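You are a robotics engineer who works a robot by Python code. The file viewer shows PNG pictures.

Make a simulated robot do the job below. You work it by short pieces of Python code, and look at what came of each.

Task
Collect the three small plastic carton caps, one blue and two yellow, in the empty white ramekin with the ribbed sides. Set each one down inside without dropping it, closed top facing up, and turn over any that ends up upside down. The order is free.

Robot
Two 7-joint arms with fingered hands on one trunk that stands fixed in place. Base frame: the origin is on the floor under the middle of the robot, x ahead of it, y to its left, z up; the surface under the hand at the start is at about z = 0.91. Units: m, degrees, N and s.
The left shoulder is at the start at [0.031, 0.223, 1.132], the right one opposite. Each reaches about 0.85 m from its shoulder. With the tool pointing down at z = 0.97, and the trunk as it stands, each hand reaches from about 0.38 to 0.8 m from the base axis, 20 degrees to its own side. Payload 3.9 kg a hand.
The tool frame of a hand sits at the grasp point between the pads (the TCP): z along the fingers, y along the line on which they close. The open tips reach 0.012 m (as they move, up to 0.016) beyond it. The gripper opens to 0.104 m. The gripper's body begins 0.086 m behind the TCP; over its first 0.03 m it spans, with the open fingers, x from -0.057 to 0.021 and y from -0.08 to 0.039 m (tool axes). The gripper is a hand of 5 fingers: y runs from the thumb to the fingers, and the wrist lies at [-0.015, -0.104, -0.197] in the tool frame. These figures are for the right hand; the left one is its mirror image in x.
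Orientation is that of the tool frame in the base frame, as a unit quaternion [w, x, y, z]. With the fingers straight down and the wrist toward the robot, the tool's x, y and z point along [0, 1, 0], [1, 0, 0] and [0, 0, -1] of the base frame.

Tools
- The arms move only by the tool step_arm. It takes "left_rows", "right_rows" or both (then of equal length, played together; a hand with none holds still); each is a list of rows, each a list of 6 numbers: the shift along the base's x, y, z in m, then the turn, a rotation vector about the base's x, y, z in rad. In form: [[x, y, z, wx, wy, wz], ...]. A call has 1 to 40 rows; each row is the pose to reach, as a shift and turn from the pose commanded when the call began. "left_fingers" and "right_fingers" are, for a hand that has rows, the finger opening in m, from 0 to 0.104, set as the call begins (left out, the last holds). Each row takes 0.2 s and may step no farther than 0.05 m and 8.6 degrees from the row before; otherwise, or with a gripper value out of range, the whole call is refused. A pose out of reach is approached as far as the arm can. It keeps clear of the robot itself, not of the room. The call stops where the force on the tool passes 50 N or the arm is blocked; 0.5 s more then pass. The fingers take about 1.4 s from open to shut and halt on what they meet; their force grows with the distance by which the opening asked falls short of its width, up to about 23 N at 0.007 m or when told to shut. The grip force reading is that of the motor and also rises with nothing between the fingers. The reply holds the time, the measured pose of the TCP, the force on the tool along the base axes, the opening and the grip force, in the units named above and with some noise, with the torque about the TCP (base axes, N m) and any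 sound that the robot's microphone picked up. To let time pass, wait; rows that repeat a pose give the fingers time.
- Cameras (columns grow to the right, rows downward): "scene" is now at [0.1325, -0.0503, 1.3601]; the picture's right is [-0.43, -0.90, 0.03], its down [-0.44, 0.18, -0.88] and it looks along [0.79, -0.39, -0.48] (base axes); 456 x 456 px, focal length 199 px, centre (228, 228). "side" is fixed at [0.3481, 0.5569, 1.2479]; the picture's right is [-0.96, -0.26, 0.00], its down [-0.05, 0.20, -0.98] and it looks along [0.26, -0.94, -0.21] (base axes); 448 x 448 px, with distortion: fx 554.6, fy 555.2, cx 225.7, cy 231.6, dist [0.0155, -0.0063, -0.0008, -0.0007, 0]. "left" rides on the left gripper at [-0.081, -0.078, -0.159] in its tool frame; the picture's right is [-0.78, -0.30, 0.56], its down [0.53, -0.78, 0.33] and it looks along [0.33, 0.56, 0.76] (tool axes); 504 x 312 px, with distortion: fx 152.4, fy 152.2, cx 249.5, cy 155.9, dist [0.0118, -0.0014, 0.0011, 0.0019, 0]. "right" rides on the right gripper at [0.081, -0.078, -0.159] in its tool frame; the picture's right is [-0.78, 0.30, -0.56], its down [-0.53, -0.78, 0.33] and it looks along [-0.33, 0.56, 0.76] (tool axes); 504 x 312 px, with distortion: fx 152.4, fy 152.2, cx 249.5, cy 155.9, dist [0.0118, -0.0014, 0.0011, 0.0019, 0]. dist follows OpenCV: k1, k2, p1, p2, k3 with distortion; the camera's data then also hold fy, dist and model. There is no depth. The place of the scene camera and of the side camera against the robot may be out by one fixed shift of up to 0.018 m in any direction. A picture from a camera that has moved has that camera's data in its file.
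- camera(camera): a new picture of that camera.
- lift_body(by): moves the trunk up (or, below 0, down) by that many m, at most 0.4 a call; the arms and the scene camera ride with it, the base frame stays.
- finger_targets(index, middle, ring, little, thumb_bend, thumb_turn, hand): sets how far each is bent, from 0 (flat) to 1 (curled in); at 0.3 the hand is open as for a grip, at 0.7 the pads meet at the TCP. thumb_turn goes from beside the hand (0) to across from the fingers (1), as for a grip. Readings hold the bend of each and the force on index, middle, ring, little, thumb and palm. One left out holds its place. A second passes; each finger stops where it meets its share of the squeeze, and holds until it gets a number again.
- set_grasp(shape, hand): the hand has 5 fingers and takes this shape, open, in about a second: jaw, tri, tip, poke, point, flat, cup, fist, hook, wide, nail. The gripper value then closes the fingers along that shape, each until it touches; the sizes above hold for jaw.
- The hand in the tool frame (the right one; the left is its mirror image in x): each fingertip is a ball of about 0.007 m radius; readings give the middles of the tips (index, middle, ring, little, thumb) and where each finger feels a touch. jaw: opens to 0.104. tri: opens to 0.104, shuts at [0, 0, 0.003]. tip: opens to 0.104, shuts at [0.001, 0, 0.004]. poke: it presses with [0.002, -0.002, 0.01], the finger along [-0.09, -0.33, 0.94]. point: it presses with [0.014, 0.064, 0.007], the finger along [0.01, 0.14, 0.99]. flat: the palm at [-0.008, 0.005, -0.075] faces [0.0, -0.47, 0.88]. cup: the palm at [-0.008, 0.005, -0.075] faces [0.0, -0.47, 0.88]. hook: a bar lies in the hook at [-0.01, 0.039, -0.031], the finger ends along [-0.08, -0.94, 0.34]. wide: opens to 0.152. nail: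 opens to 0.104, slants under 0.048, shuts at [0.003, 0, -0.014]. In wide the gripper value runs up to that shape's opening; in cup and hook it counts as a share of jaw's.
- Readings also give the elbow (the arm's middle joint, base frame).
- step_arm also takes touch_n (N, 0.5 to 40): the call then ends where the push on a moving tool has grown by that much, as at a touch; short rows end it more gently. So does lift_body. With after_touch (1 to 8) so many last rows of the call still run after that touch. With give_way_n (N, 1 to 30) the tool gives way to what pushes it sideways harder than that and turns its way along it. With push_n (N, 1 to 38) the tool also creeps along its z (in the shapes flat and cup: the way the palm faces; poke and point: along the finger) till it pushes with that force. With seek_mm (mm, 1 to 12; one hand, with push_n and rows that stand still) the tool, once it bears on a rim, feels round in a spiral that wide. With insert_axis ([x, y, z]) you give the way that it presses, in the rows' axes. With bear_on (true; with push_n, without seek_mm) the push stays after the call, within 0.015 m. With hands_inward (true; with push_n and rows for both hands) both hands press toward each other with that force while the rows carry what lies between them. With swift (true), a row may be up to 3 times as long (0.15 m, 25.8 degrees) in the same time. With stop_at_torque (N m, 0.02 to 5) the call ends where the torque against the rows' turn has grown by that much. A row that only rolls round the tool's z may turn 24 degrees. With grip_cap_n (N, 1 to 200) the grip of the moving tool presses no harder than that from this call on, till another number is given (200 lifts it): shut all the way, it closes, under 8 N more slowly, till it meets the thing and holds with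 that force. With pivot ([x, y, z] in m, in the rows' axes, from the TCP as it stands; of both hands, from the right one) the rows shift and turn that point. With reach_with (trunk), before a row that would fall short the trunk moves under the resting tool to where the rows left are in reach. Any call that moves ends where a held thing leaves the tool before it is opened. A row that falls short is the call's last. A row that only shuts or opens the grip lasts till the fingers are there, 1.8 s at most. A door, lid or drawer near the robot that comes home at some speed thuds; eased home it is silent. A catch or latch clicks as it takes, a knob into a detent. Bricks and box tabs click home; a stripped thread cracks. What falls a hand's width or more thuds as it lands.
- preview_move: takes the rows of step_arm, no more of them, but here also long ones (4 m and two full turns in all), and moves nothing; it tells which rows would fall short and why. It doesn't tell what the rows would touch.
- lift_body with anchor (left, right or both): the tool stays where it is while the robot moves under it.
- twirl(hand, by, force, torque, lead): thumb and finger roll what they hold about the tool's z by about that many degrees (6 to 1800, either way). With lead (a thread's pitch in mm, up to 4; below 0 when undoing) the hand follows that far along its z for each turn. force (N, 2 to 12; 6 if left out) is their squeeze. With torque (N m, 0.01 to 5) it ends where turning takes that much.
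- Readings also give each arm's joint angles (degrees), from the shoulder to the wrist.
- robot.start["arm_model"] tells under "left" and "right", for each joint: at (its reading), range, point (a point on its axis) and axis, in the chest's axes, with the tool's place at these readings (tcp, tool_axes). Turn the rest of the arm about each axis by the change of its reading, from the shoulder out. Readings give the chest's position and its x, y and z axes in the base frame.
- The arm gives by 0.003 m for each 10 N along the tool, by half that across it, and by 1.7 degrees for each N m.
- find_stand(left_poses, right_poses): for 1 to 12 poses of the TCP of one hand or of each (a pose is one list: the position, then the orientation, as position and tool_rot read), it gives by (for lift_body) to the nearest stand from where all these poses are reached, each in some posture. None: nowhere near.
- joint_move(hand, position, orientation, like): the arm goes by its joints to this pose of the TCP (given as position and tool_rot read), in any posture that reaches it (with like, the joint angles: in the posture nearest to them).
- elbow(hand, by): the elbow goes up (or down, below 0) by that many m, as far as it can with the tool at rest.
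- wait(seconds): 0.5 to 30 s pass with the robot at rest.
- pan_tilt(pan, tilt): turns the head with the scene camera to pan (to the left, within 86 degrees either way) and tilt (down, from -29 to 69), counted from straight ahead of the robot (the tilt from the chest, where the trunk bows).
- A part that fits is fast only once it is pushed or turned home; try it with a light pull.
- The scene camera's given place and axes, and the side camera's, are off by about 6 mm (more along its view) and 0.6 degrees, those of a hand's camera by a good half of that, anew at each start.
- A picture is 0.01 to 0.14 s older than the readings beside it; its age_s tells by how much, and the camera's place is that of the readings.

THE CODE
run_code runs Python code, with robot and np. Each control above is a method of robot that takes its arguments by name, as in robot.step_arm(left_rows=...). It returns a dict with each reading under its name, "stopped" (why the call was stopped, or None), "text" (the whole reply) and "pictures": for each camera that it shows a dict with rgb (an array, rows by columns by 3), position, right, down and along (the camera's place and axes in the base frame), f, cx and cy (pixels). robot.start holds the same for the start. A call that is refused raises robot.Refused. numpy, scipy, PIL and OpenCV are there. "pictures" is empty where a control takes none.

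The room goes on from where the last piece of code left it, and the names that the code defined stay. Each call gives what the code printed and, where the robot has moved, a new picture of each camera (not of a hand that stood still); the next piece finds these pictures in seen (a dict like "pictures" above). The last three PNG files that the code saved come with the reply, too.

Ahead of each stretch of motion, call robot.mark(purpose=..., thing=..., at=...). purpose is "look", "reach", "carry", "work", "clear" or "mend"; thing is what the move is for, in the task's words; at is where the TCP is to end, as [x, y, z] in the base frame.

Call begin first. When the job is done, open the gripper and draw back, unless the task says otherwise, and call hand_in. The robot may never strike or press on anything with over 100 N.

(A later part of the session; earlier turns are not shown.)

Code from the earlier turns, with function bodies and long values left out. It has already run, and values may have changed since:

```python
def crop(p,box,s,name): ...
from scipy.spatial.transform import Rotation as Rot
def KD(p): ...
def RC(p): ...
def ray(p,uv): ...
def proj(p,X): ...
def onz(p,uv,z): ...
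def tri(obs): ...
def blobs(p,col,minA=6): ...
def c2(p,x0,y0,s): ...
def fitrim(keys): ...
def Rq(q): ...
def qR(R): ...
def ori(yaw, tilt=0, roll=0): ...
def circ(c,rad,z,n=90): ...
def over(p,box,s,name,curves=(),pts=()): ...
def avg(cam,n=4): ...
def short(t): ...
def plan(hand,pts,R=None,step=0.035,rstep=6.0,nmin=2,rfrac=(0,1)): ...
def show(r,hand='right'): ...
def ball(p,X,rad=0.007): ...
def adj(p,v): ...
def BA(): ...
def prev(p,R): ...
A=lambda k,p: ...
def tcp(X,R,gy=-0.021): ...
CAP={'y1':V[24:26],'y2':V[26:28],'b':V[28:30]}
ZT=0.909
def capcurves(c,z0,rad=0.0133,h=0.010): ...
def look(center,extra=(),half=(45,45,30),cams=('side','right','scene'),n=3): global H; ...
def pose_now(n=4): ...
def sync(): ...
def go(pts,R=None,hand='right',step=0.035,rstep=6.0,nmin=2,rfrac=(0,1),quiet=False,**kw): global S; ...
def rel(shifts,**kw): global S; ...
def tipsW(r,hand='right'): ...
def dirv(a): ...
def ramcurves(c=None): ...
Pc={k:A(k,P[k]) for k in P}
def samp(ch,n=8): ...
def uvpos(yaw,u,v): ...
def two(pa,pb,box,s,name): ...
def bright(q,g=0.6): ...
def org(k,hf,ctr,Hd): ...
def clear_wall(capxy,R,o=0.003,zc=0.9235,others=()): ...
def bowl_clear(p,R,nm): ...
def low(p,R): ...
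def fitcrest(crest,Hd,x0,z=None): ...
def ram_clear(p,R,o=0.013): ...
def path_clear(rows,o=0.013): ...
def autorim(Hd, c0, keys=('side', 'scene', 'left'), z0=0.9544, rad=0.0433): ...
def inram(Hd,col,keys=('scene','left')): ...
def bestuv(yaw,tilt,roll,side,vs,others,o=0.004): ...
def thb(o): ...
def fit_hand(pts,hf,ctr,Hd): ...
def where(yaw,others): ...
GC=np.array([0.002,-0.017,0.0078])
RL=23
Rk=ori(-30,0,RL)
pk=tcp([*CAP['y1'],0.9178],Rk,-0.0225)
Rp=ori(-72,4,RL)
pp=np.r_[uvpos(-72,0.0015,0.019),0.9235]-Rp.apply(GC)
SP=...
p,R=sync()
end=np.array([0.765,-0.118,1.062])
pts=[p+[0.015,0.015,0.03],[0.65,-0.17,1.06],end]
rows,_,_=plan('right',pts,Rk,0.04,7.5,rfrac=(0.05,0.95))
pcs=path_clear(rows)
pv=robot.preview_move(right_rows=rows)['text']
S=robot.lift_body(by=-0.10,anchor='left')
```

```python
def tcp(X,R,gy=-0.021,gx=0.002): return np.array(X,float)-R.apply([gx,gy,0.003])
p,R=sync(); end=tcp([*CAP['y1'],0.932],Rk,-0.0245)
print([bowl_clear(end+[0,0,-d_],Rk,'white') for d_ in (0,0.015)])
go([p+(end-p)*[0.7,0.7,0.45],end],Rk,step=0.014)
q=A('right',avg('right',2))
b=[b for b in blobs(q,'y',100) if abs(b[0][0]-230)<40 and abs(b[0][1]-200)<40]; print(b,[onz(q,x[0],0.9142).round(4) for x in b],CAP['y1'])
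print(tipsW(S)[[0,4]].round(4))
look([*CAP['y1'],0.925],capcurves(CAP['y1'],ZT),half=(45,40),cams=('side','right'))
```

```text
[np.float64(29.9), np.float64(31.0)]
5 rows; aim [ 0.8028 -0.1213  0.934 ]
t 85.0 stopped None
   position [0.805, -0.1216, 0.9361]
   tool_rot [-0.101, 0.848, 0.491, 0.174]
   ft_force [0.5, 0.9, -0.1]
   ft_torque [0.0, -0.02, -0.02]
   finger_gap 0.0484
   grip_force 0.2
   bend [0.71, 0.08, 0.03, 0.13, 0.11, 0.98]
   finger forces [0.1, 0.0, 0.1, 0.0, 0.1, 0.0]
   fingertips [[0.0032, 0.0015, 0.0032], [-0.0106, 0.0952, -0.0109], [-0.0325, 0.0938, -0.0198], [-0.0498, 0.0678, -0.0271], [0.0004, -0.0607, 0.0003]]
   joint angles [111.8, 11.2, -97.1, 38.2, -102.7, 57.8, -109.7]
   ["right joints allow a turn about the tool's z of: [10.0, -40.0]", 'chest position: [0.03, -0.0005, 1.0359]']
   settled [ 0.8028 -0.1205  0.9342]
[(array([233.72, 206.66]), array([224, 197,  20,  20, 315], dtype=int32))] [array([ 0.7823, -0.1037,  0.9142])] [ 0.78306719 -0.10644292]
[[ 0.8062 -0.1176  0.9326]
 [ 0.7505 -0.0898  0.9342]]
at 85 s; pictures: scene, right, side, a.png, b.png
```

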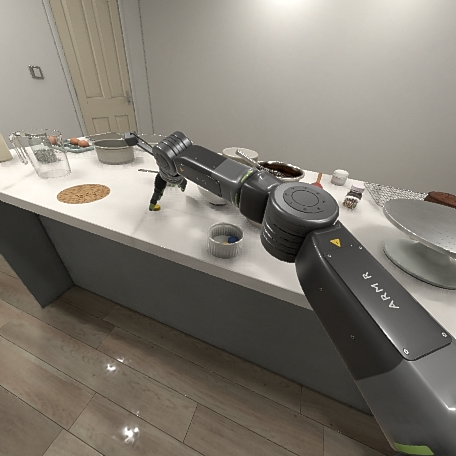

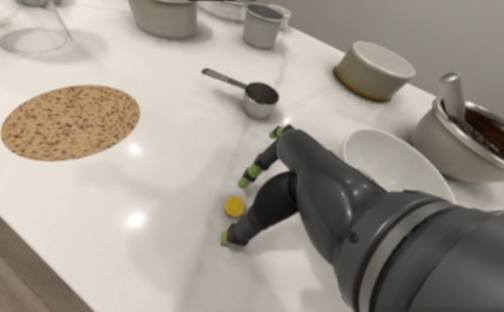

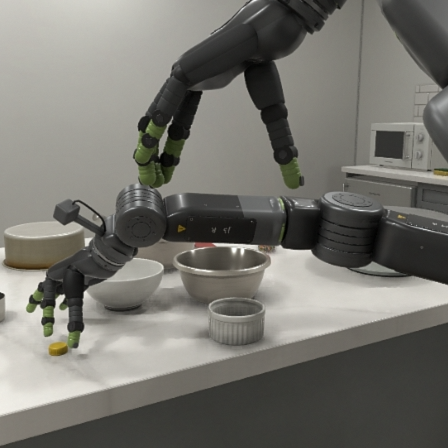

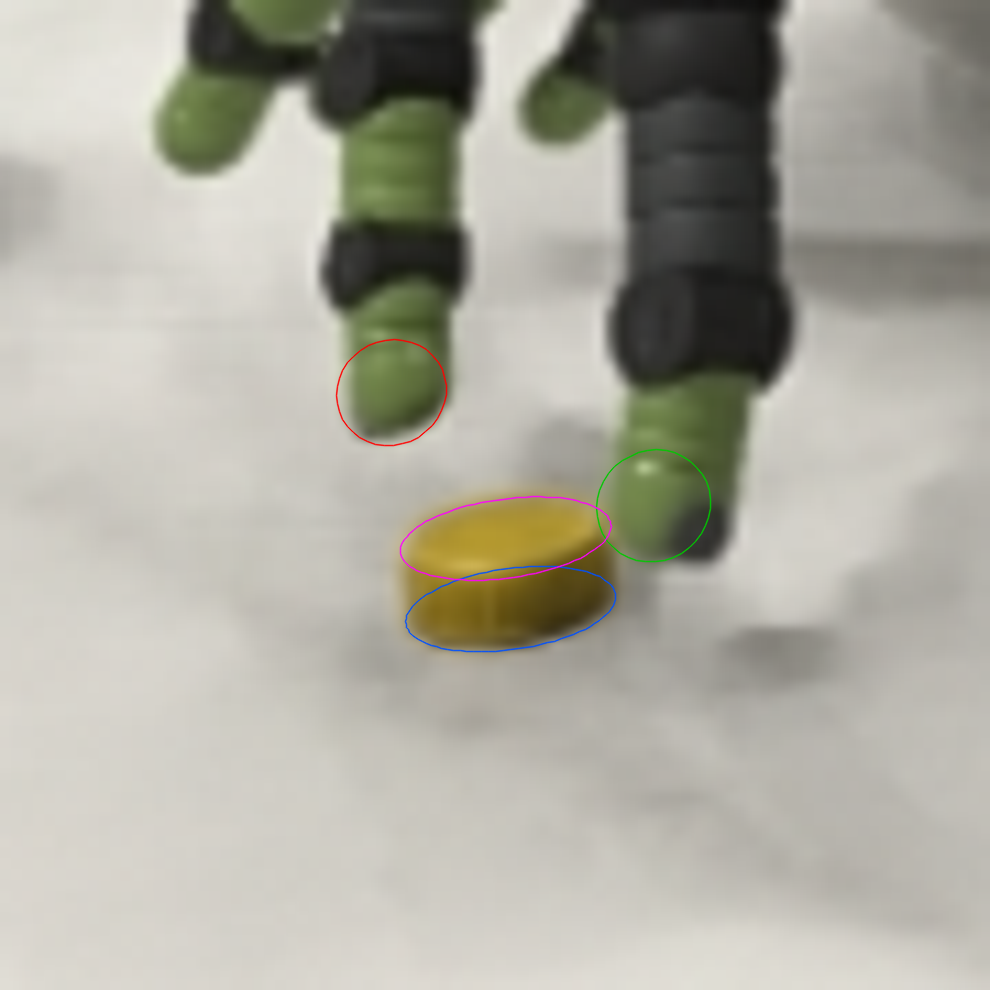

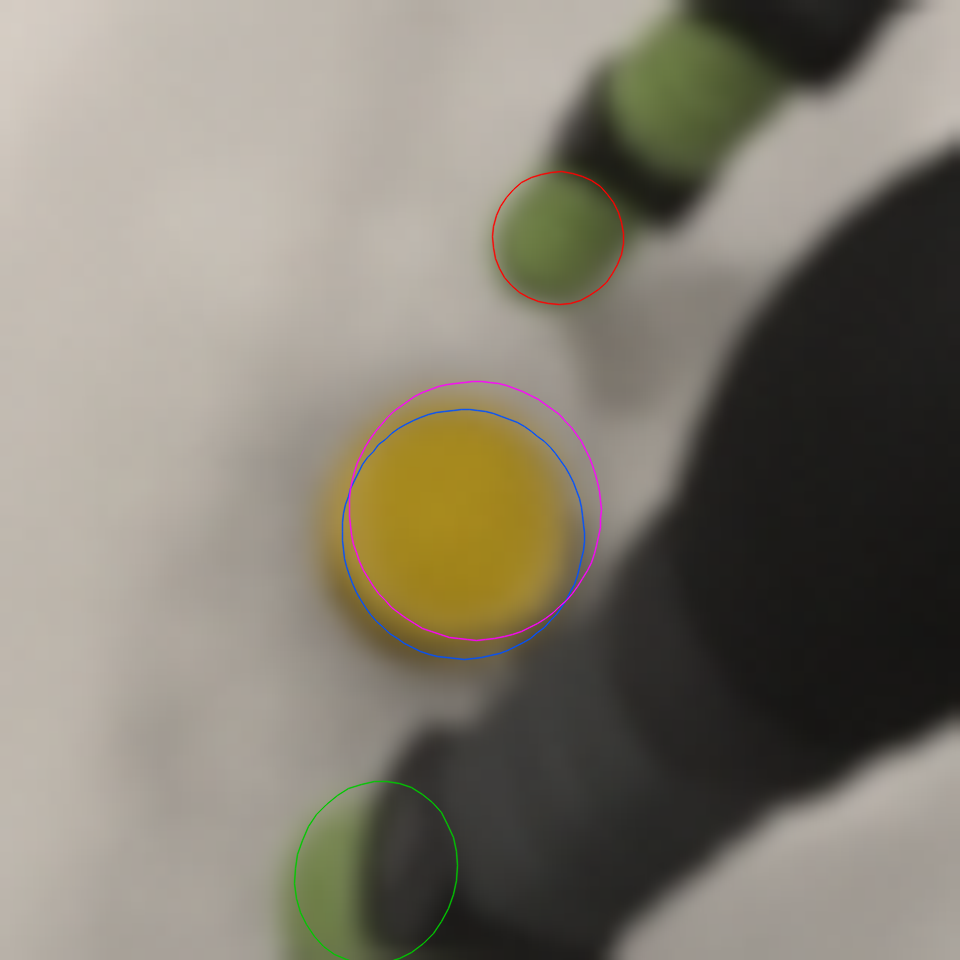

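```python
CAP['y1']=np.array([0.7825,-0.1042])
p,R=sync()
d=tcp([*CAP['y1'],0.9150],R,-0.021)-p; print(d.round(4))
fr=[0.2,0.42,0.62,0.76,0.85,0.93,1.0]; fl=[0.3,0.6,0.85,1,1,1,1]
rel([[d[0]*a,d[1]*a,d[2]*b] for a,b in zip(fl,fr)],touch_n=2.0,grip_cap_n=6)
print(tipsW(S).round(4))
q=A('right',avg('right',2))
b=[b for b in blobs(q,'y',100) if abs(b[0][0]-230)<40 and abs(b[0][1]-200)<40]; p,R=sync()
for x in b: X=onz(q,x[0],0.9142); X[2]=0.918; print(X.round(4),'in tool',R.inv().apply(X-p).round(4))
look([*CAP['y1'],0.92],capcurves(CAP['y1'],ZT),half=(40,35),cams=('side','right'))
```

```text
[-0.0036  0.0032 -0.0173]
t 87.1 stopped stopped in row 7 (right hand): the force on the tool changed by as much as was asked; the commanded pose now lies on the row's line, as far along as the tool got
   position [0.8, -0.1202, 0.9195]
   tool_rot [-0.101, 0.848, 0.49, 0.174]
   ft_force [0.0, 0.6, 1.5]
   ft_torque [0.0, -0.01, -0.01]
   finger_gap 0.048
   grip_force 0.9
   bend [0.71, 0.08, 0.03, 0.13, 0.11, 0.98]
   finger forces [1.2, 0.1, 0.0, 0.1, 0.0, 0.0]
   fingertips [[0.0029, 0.0007, 0.0028], [-0.0106, 0.0952, -0.0109], [-0.0325, 0.0938, -0.0198], [-0.0498, 0.0678, -0.0271], [0.0004, -0.0607, 0.0003]]
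   joint angles [110.9, 12.6, -98.0, 41.6, -104.1, 56.9, -106.8]
   ['right_touch: [[-0.0025, 0.0034, 0.0102], -, -, -, -]', "right joints allow a turn about the tool's z of: [20.0, -40.0]", 'chest position: [0.0298, -0.0005, 1.0359]', "stopped in row 7 (right hand): the force on the tool changed by as much as was asked; the commanded pose now lies on the row's line, as far along as the tool got"]
   settled [ 0.8006 -0.1185  0.9182]
[[ 0.8031 -0.1155  0.9168]
 [ 0.8759 -0.1783  0.9241]
 [ 0.8629 -0.198   0.9236]
 [ 0.831  -0.2013  0.9235]
 [ 0.7483 -0.0876  0.9181]]
[ 0.7837 -0.1037  0.918 ] in tool [ 0.0039 -0.022   0.0019]
at 87 s; pictures: scene, right, side, a.png, b.png
```

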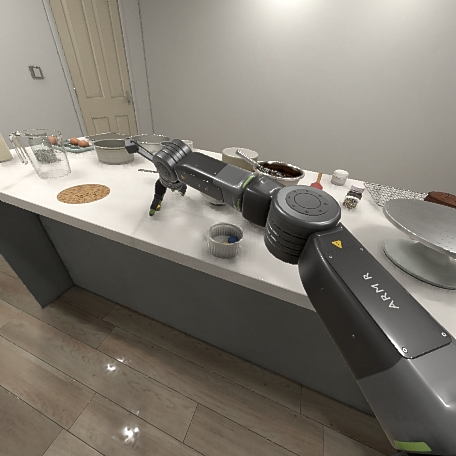

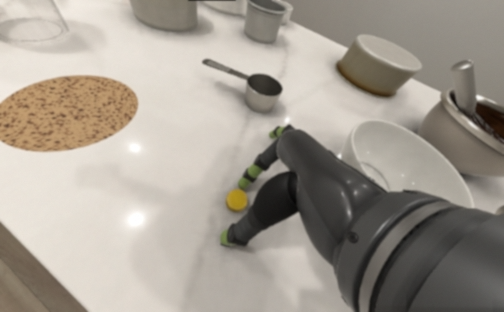

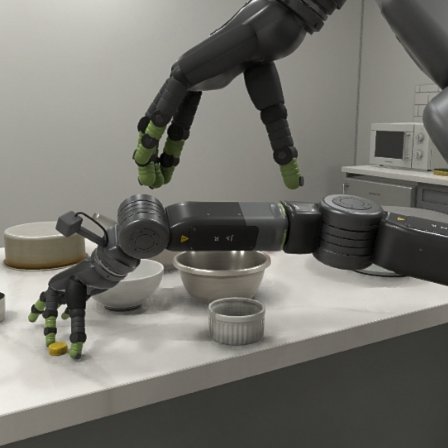

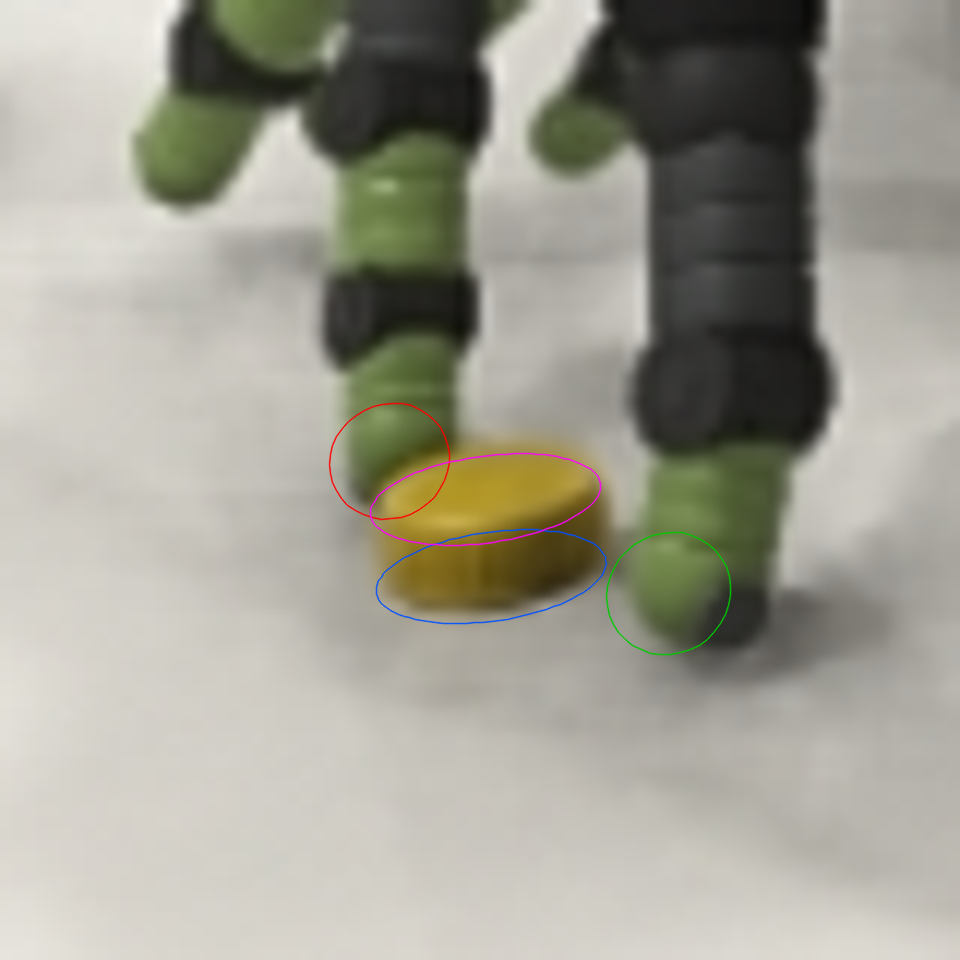

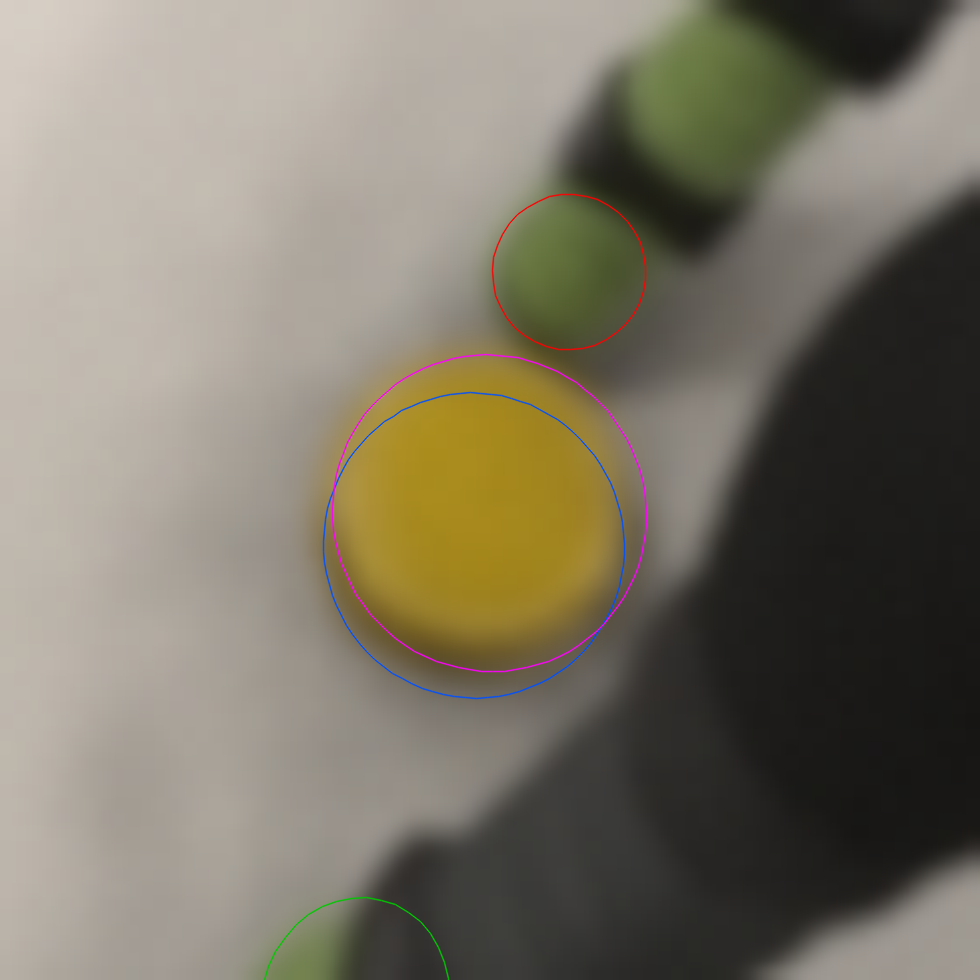

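```python
S=robot.finger_targets(thumb_bend=0.56,hand='right'); show(S)
if S['right_finger_gap']>0.0265:
    S=robot.wait(seconds=0.6); show(S)
look([*CAP['y1'],0.92],capcurves(CAP['y1'],ZT),half=(40,35),cams=('side','right'))
```

```text
t 88.3 stopped None
   position [0.7998, -0.1204, 0.9196]
   tool_rot [-0.101, 0.848, 0.49, 0.174]
   ft_force [0.3, 0.5, 1.7]
   ft_torque [0.04, 0.04, -0.01]
   finger_gap 0.0404
   grip_force 0.8
   bend [0.71, 0.08, 0.03, 0.13, 0.33, 0.97]
   finger forces [0.4, 0.0, 0.0, 0.0, 0.8, 0.1]
   fingertips [[0.0031, 0.0022, 0.0027], [-0.0106, 0.0952, -0.0109], [-0.0325, 0.0938, -0.0198], [-0.0498, 0.0678, -0.0271], [0.0012, -0.0535, 0.0034]]
   joint angles [110.9, 12.6, -98.0, 41.5, -104.0, 56.9, -106.8]
   ['right_mean force: [0.06, 0.32, 1.25]', 'right_touch: [[-0.0023, 0.0031, 0.01], -, -, -, [-0.0042, -0.0601, 0.0087]]', 'chest position: [0.0297, -0.0005, 1.0359]']
t 88.9 stopped None
   position [0.7999, -0.1204, 0.9196]
   tool_rot [-0.101, 0.848, 0.49, 0.174]
   ft_force [0.5, -0.2, 1.3]
   ft_torque [0.04, 0.04, -0.02]
   finger_gap 0.0404
   grip_force 0.8
   bend [0.71, 0.08, 0.03, 0.13, 0.33, 0.97]
   finger forces [0.7, 0.1, 0.1, 0.0, 0.9, 0.1]
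   fingertips [[0.0031, 0.0022, 0.0027], [-0.0106, 0.0952, -0.0109], [-0.0325, 0.0938, -0.0198], [-0.0498, 0.0678, -0.0271], [0.0012, -0.0535, 0.0034]]
   joint angles [110.9, 12.5, -98.0, 41.5, -104.1, 56.9, -106.8]
   ['right_mean force: [-0.21, 0.55, 1.23]', 'right_touch: [[-0.0015, 0.0024, 0.0097], -, -, -, [-0.004, -0.0593, 0.0087]]', 'chest position: [0.0298, -0.0005, 1.0359]']
at 89 s; pictures: scene, right, side, a.png, b.png
```

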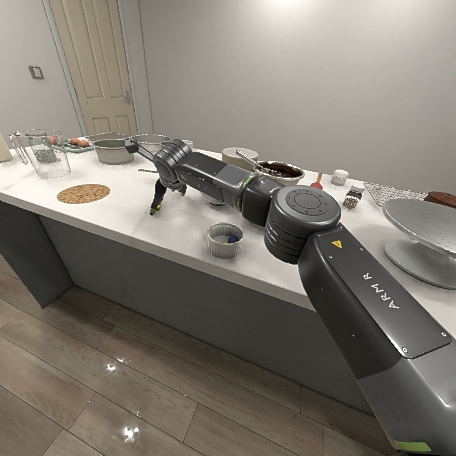

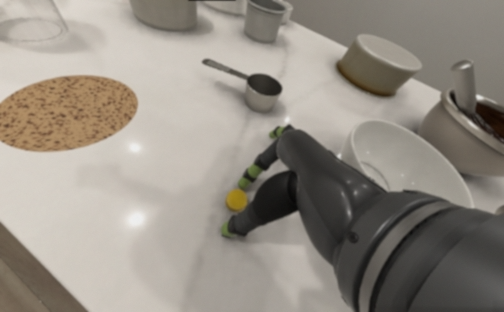

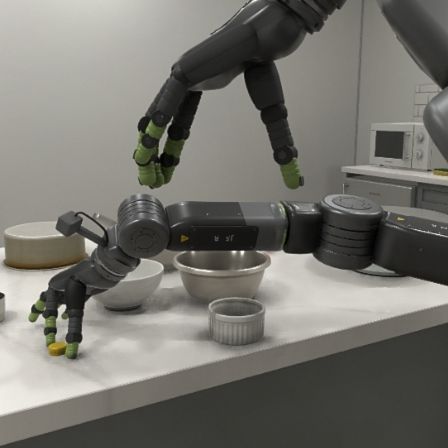

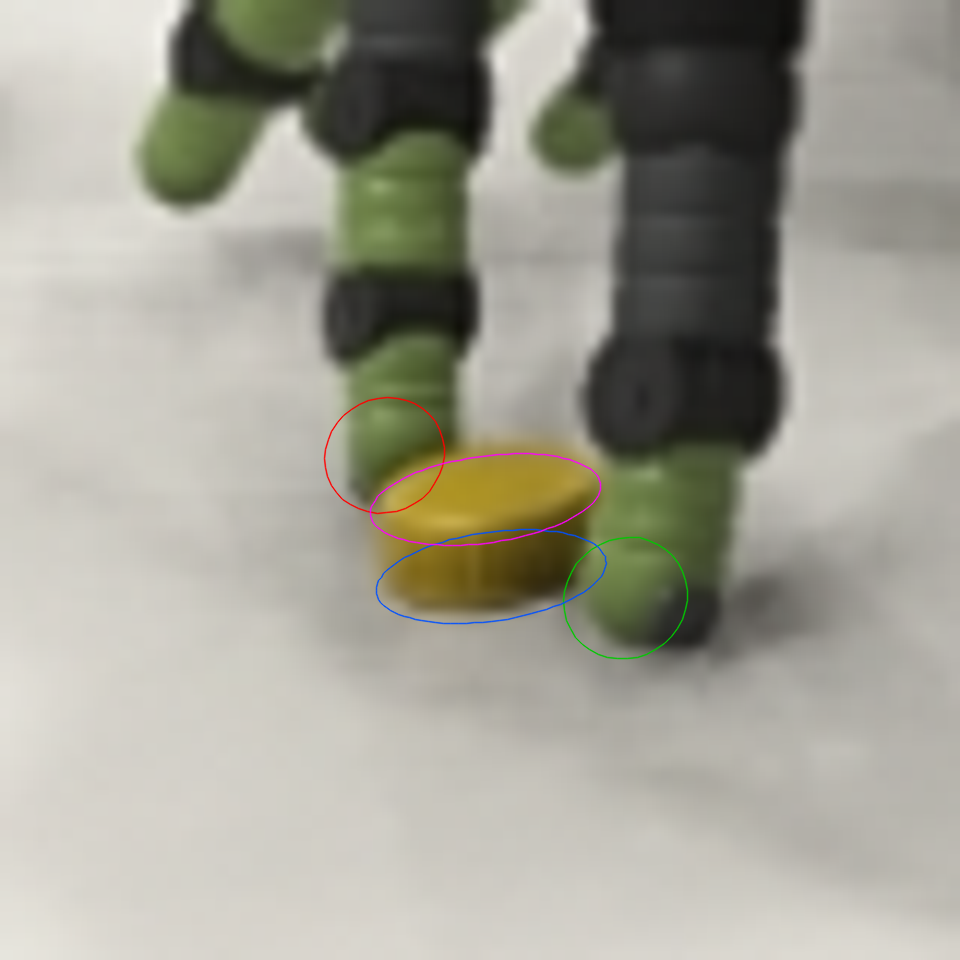

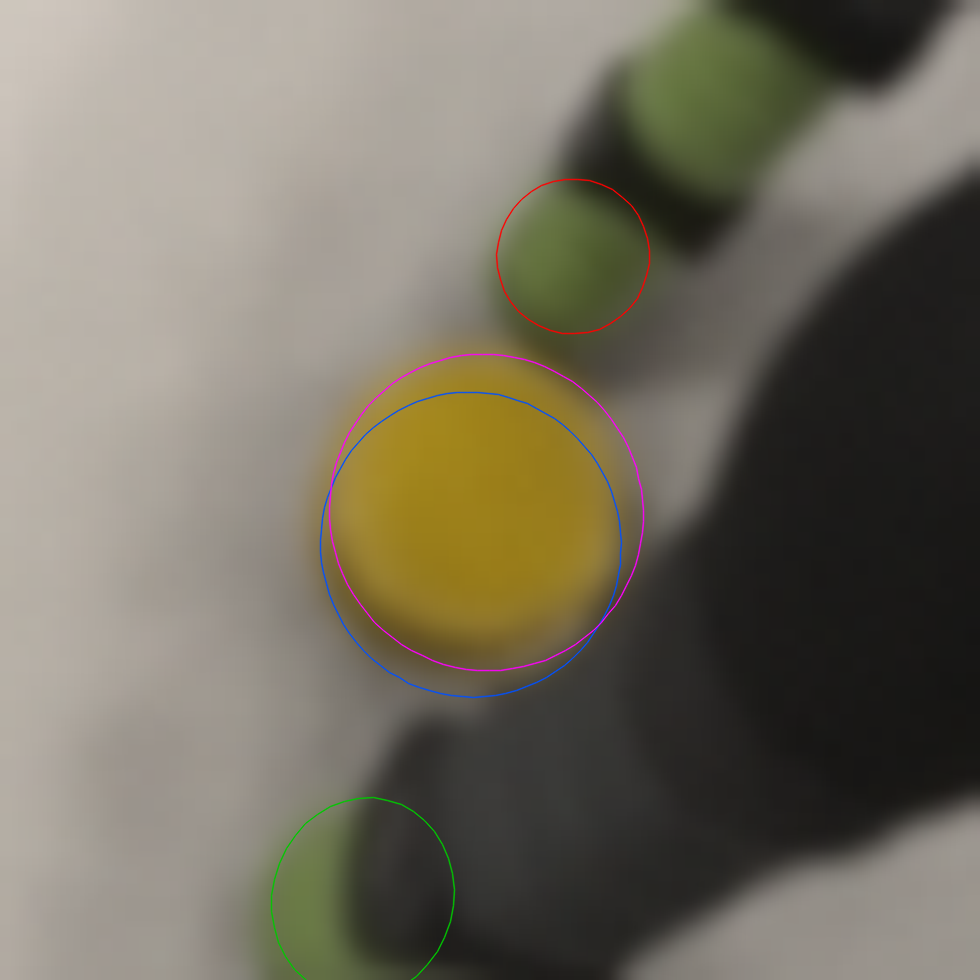

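```python
S=robot.finger_targets(thumb_bend=0.58,hand='right'); show(S)
look([*CAP['y1'],0.92],capcurves(CAP['y1'],ZT),half=(40,35),cams=('side','right'))
```

```text
t 89.8 stopped None
   position [0.7998, -0.1204, 0.9195]
   tool_rot [-0.101, 0.848, 0.49, 0.174]
   ft_force [0.5, -0.9, 1.6]
   ft_torque [0.0, 0.0, -0.04]
   finger_gap 0.0412
   grip_force 0.6
   bend [0.71, 0.08, 0.03, 0.13, 0.33, 0.97]
   finger forces [1.2, 0.0, 0.0, 0.0, 0.3, 0.0]
   fingertips [[0.0031, 0.0022, 0.0027], [-0.0106, 0.0952, -0.0109], [-0.0325, 0.0938, -0.0198], [-0.0498, 0.0678, -0.0271], [0.0013, -0.0551, 0.0021]]
   joint angles [110.9, 12.6, -98.0, 41.6, -104.1, 56.9, -106.8]
   ['right_mean force: [-0.05, -0.02, 1.41]', 'right_touch: [[-0.0022, 0.0034, 0.0097], -, -, -, -]', 'chest position: [0.0297, -0.0005, 1.0359]']
at 90 s; pictures: scene, side, a.png, b.png
```

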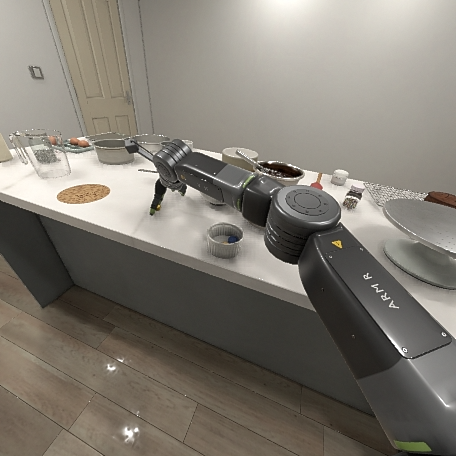

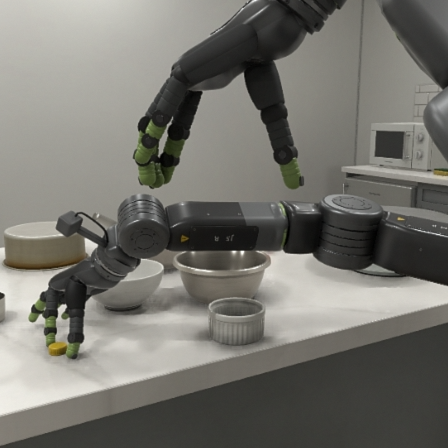

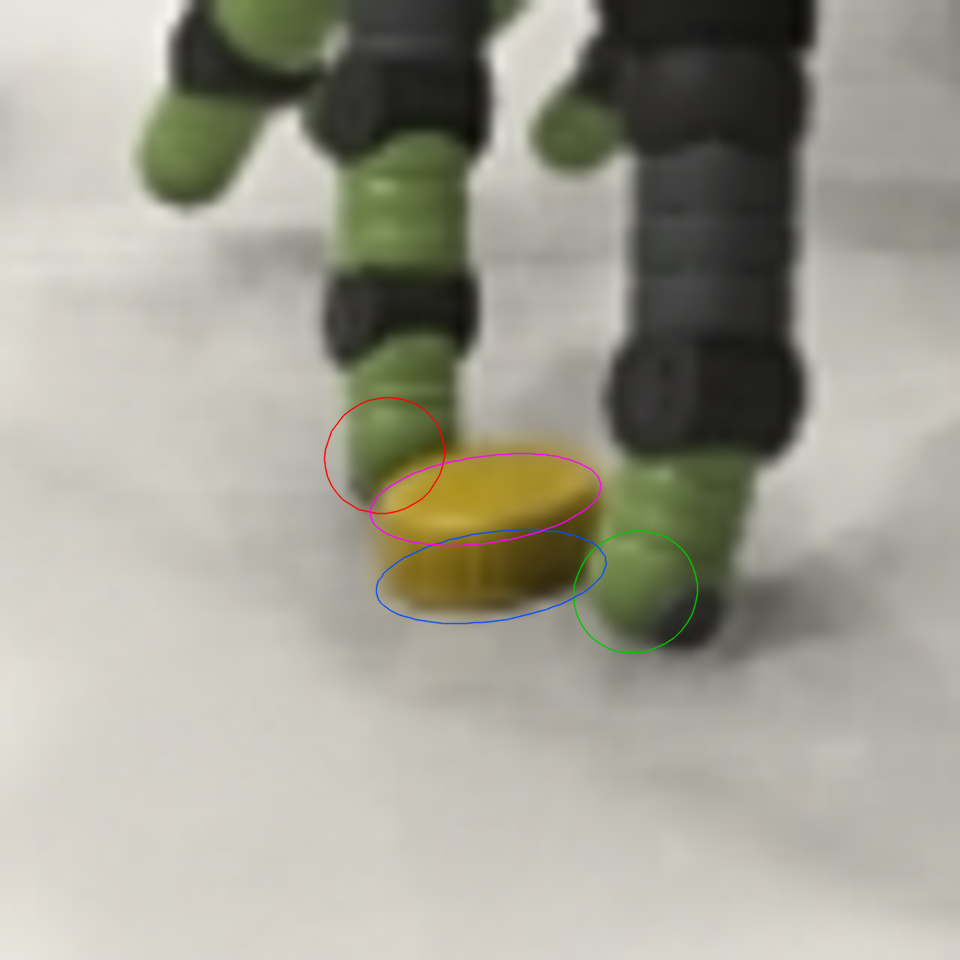

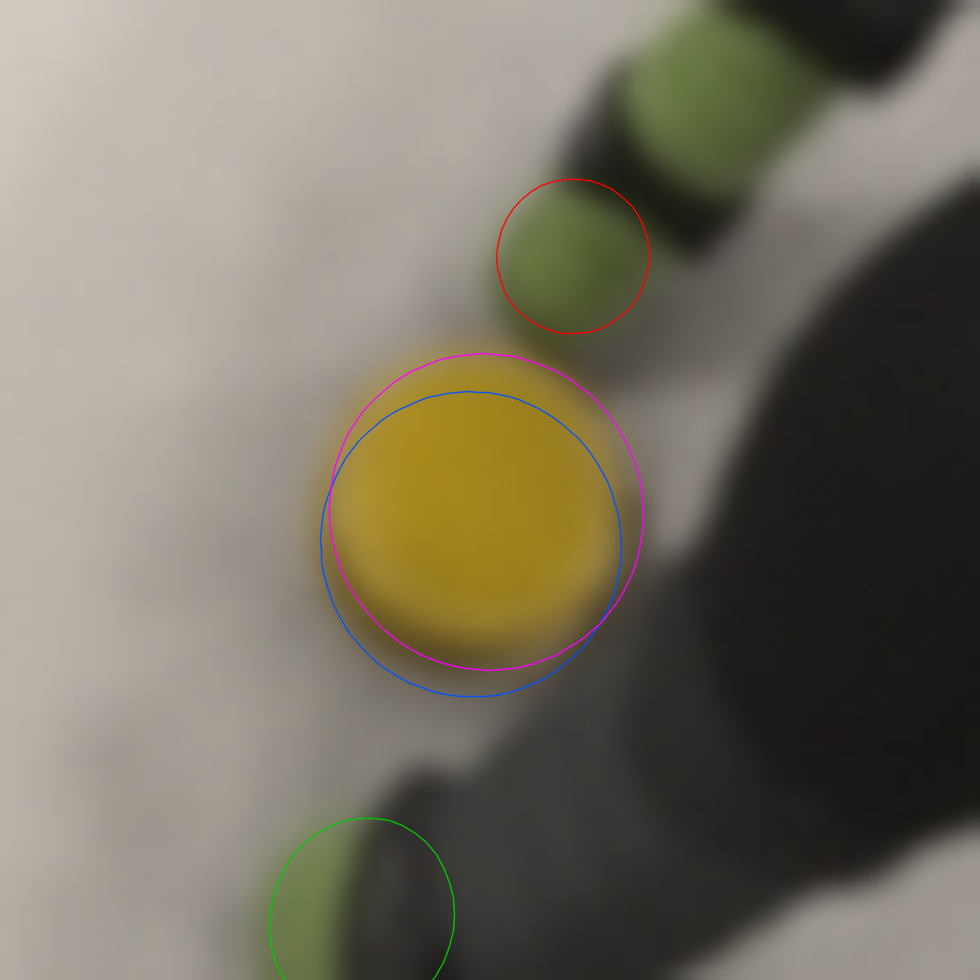

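```python
S=robot.finger_targets(middle=0.09,ring=0.05,little=0.14,thumb_bend=0.56,hand='right'); show(S)
look([*CAP['y1'],0.92],capcurves(CAP['y1'],ZT),half=(40,35),cams=('side','right'))
```

```text
t 90.7 stopped None
   position [0.7995, -0.1203, 0.9199]
   tool_rot [-0.102, 0.847, 0.492, 0.174]
   ft_force [-0.2, -0.4, 1.2]
   ft_torque [0.03, 0.08, 0.03]
   finger_gap 0.0397
   grip_force 0.9
   bend [0.71, 0.09, 0.05, 0.14, 0.33, 0.97]
   finger forces [0.0, 0.1, 0.0, 0.0, 1.9, 0.0]
   fingertips [[0.0031, 0.0022, 0.0027], [-0.0108, 0.0939, -0.0091], [-0.0324, 0.0931, -0.0191], [-0.0477, 0.0681, -0.0266], [0.0007, -0.0522, 0.0028]]
   joint angles [110.9, 12.5, -97.9, 41.4, -103.9, 57.0, -107.0]
   ['right_mean force: [-0.69, -0.08, 1.47]', 'right_touch: [-, -, -, -, [-0.0048, -0.0577, 0.0103]]', 'chest position: [0.0295, -0.0005, 1.0359]']
at 91 s; pictures: scene, side, a.png, b.png
```

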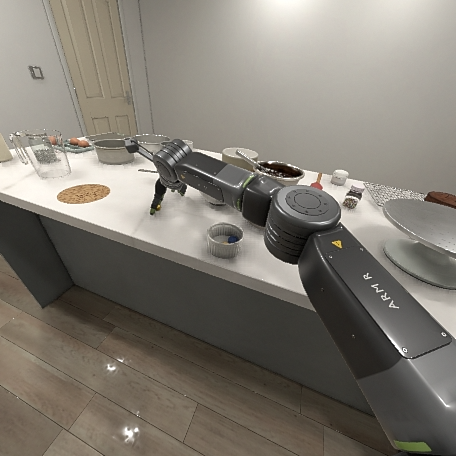

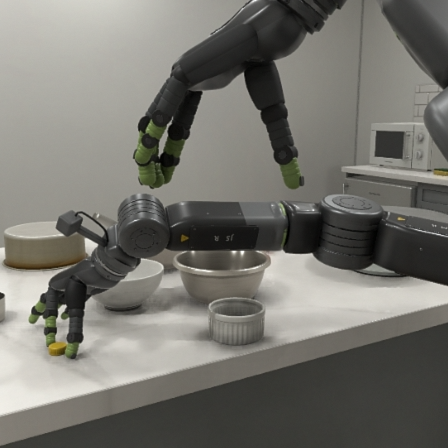

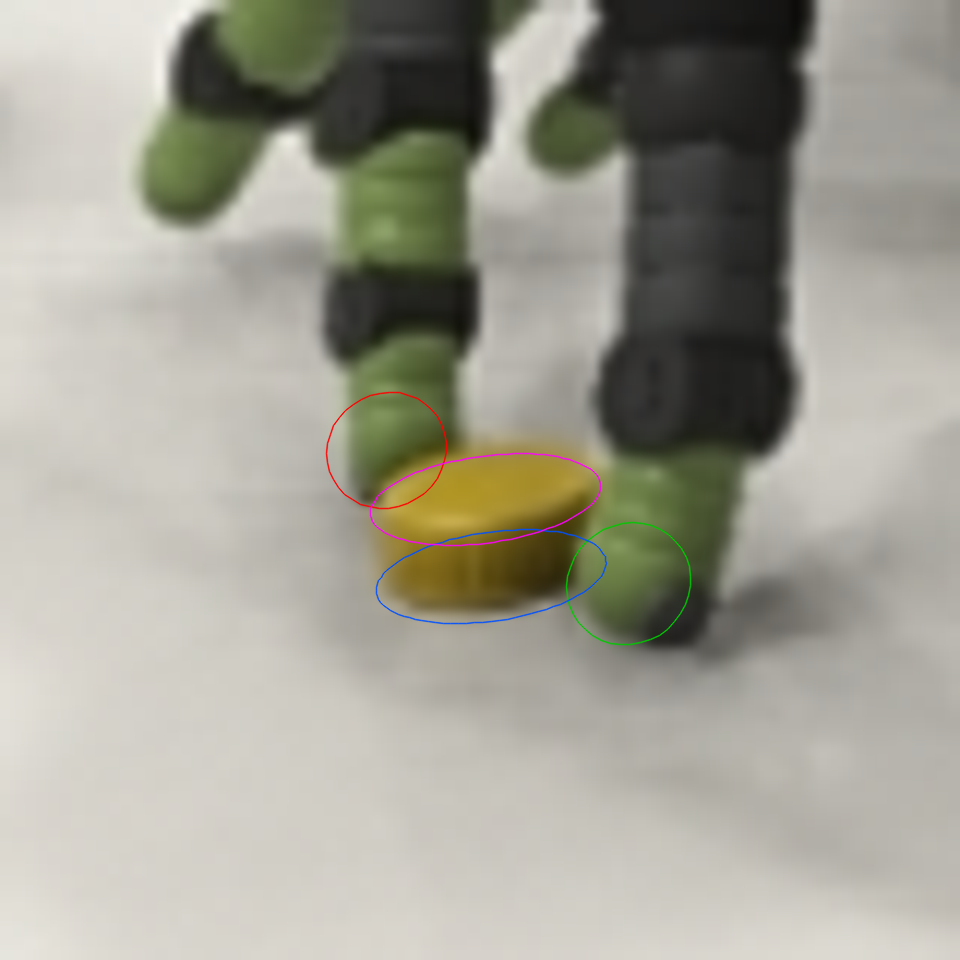

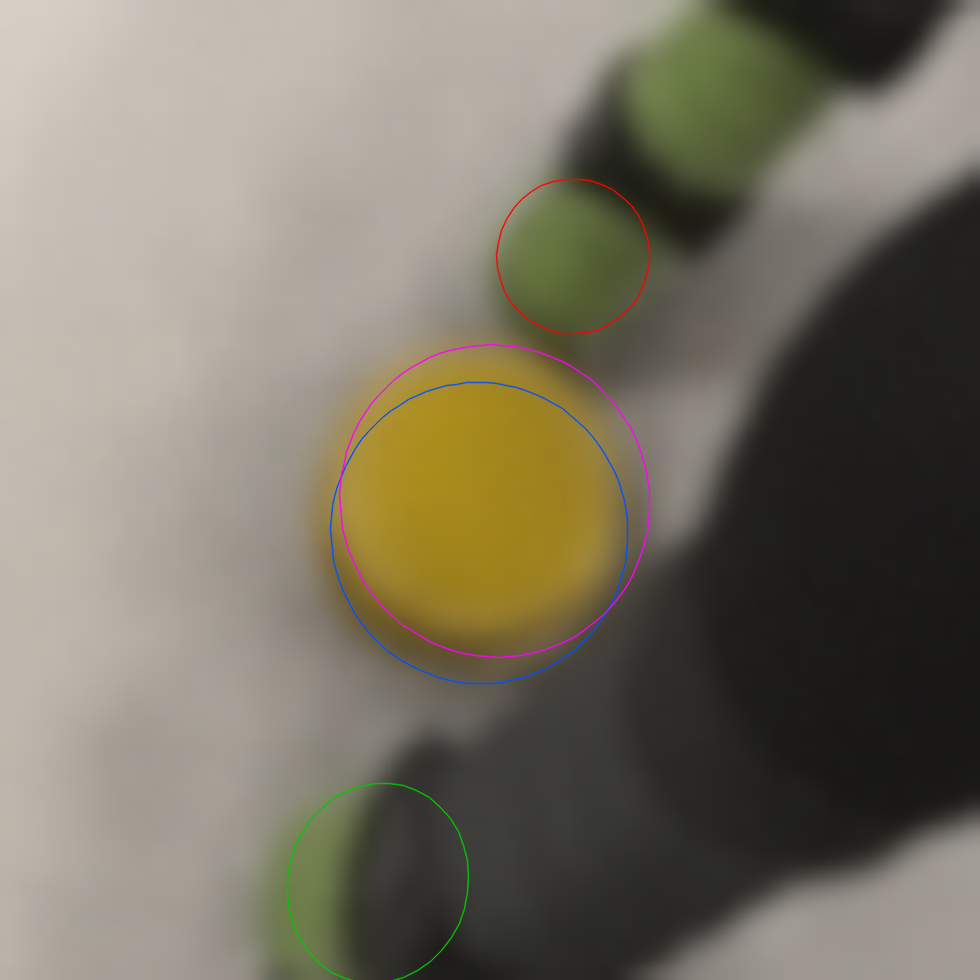

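```python
ax=np.r_[dirv(60),0]
rv=ax*np.radians(1.2)
if Rot.from_rotvec(rv).apply(np.r_[-dirv(-30),0])[2]<0: rv=-rv
S=robot.step_arm(right_rows=[[0,0,0.0005,*(rv/2)],[0,0,0.0009,*rv],[0,0,0.0009,*rv]]); show(S)
if S['right_finger_gap']>0.0265:
    S=robot.finger_targets(thumb_bend=0.56,hand='right'); show(S)
look([*CAP['y1'],0.92],capcurves(CAP['y1'],ZT),half=(40,35),cams=('side','right'))
```

```text
t 91.6 stopped None
   position [0.8008, -0.1193, 0.9208]
   tool_rot [-0.109, 0.848, 0.491, 0.168]
   ft_force [-0.6, 0.0, 0.2]
   ft_torque [-0.01, -0.02, 0.0]
   finger_gap 0.0351
   grip_force 0.1
   bend [0.71, 0.09, 0.05, 0.14, 0.33, 0.97]
   finger forces [0.1, 0.0, 0.0, 0.0, 0.0, 0.0]
   fingertips [[0.0031, 0.0022, 0.0027], [-0.0108, 0.0939, -0.0091], [-0.0324, 0.0931, -0.0191], [-0.0477, 0.0681, -0.0266], [0.0019, -0.0488, 0.0043]]
   joint angles [110.8, 11.7, -97.2, 39.4, -102.7, 57.8, -108.8]
   ["right joints allow a turn about the tool's z of: [20.0, -40.0]", 'chest position: [0.03, -0.0005, 1.0359]']
t 92.9 stopped None
   position [0.801, -0.1197, 0.9211]
   tool_rot [-0.108, 0.848, 0.491, 0.169]
   ft_force [0.0, 0.9, -0.1]
   ft_torque [-0.02, 0.0, -0.01]
   finger_gap 0.0328
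   grip_force 0.0
   bend [0.71, 0.09, 0.05, 0.14, 0.34, 0.97]
   finger forces [0.0, 0.0, 0.0, 0.1, 0.1, 0.1]
   fingertips [[0.0031, 0.0022, 0.0027], [-0.0108, 0.0939, -0.0091], [-0.0324, 0.0931, -0.0191], [-0.0477, 0.0681, -0.0266], [0.0013, -0.0463, 0.0045]]
   joint angles [110.8, 11.7, -97.2, 39.4, -102.7, 57.7, -108.7]
   ['right_mean force: [-0.22, 0.15, -0.22]', 'chest position: [0.0299, -0.0005, 1.0359]']
at 93 s; pictures: scene, right, side, a.png, b.png
```

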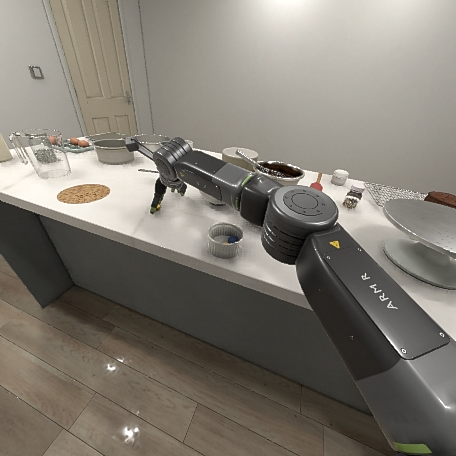

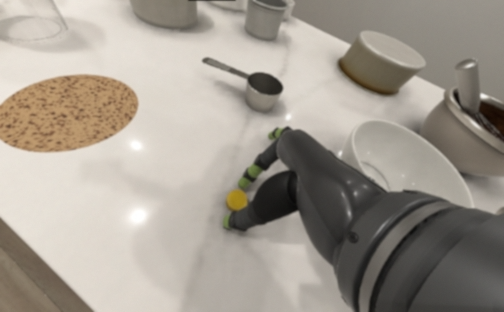

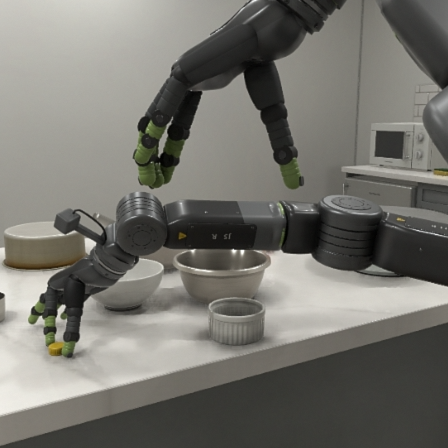

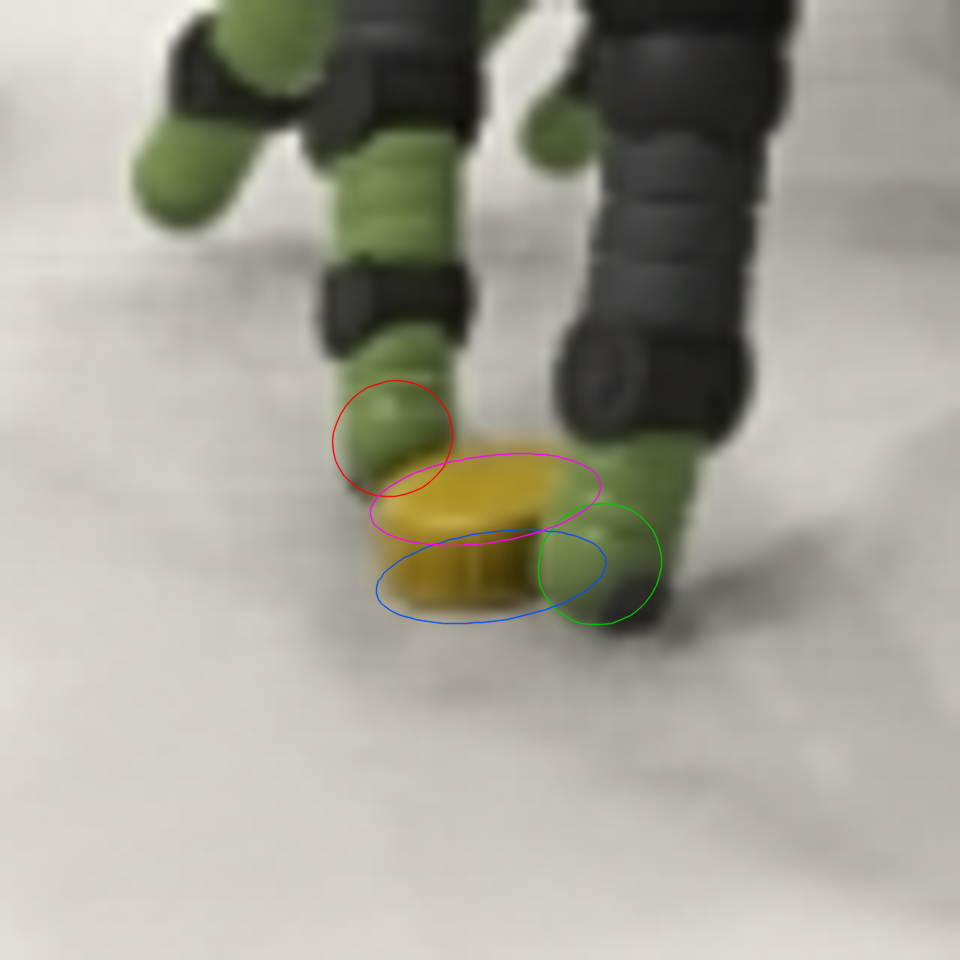

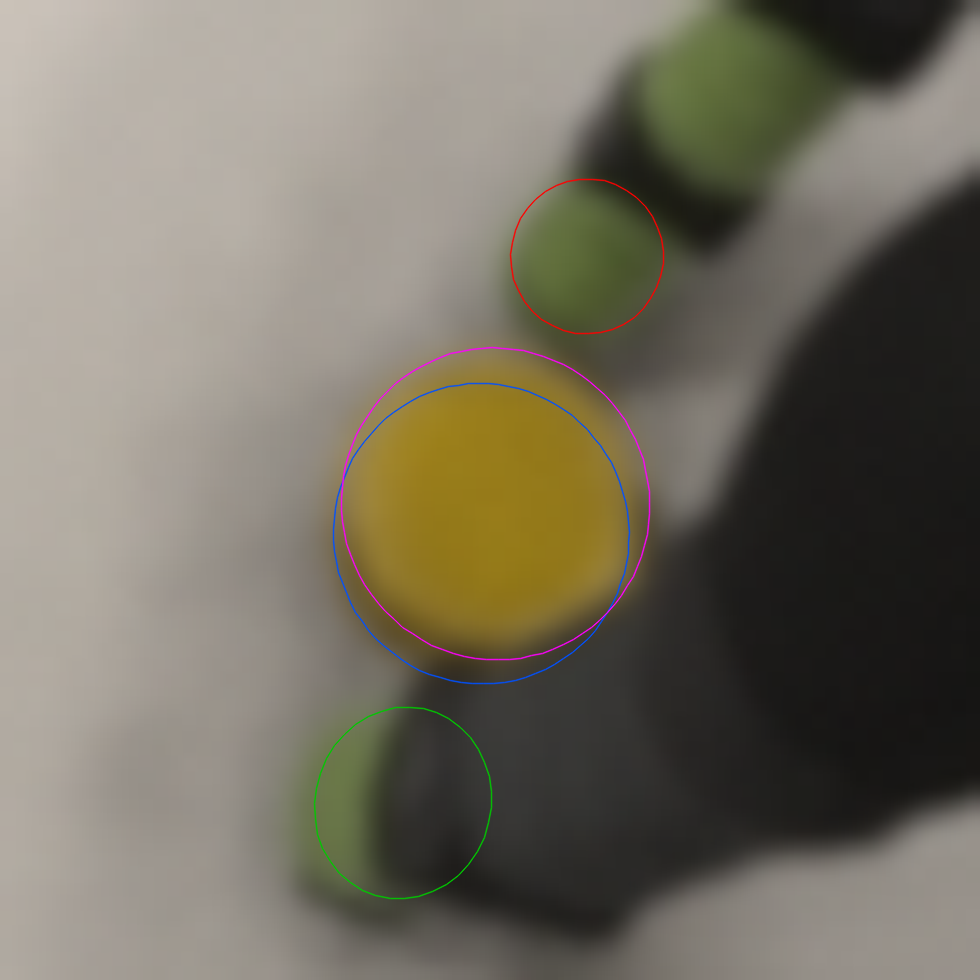

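```python
S=robot.wait(seconds=1.0); show(S)
```

```text
t 93.9 stopped None
   position [0.8009, -0.1196, 0.9213]
   tool_rot [-0.108, 0.848, 0.491, 0.169]
   ft_force [-0.9, -1.1, 1.1]
   ft_torque [0.0, 0.02, -0.02]
   finger_gap 0.0311
   grip_force 0.2
   bend [0.71, 0.09, 0.05, 0.14, 0.34, 0.97]
   finger forces [0.0, 0.0, 0.0, 0.1, 0.2, 0.0]
   fingertips [[0.0031, 0.0022, 0.0027], [-0.0108, 0.0939, -0.0091], [-0.0324, 0.0931, -0.0191], [-0.0477, 0.0681, -0.0266], [0.0024, -0.0436, 0.0042]]
   joint angles [110.8, 11.7, -97.2, 39.4, -102.7, 57.7, -108.8]
   ['right_mean force: [-0.03, -0.17, 0.06]', 'chest position: [0.0298, -0.0005, 1.0359]']
at 94 s; pictures: scene, side
```

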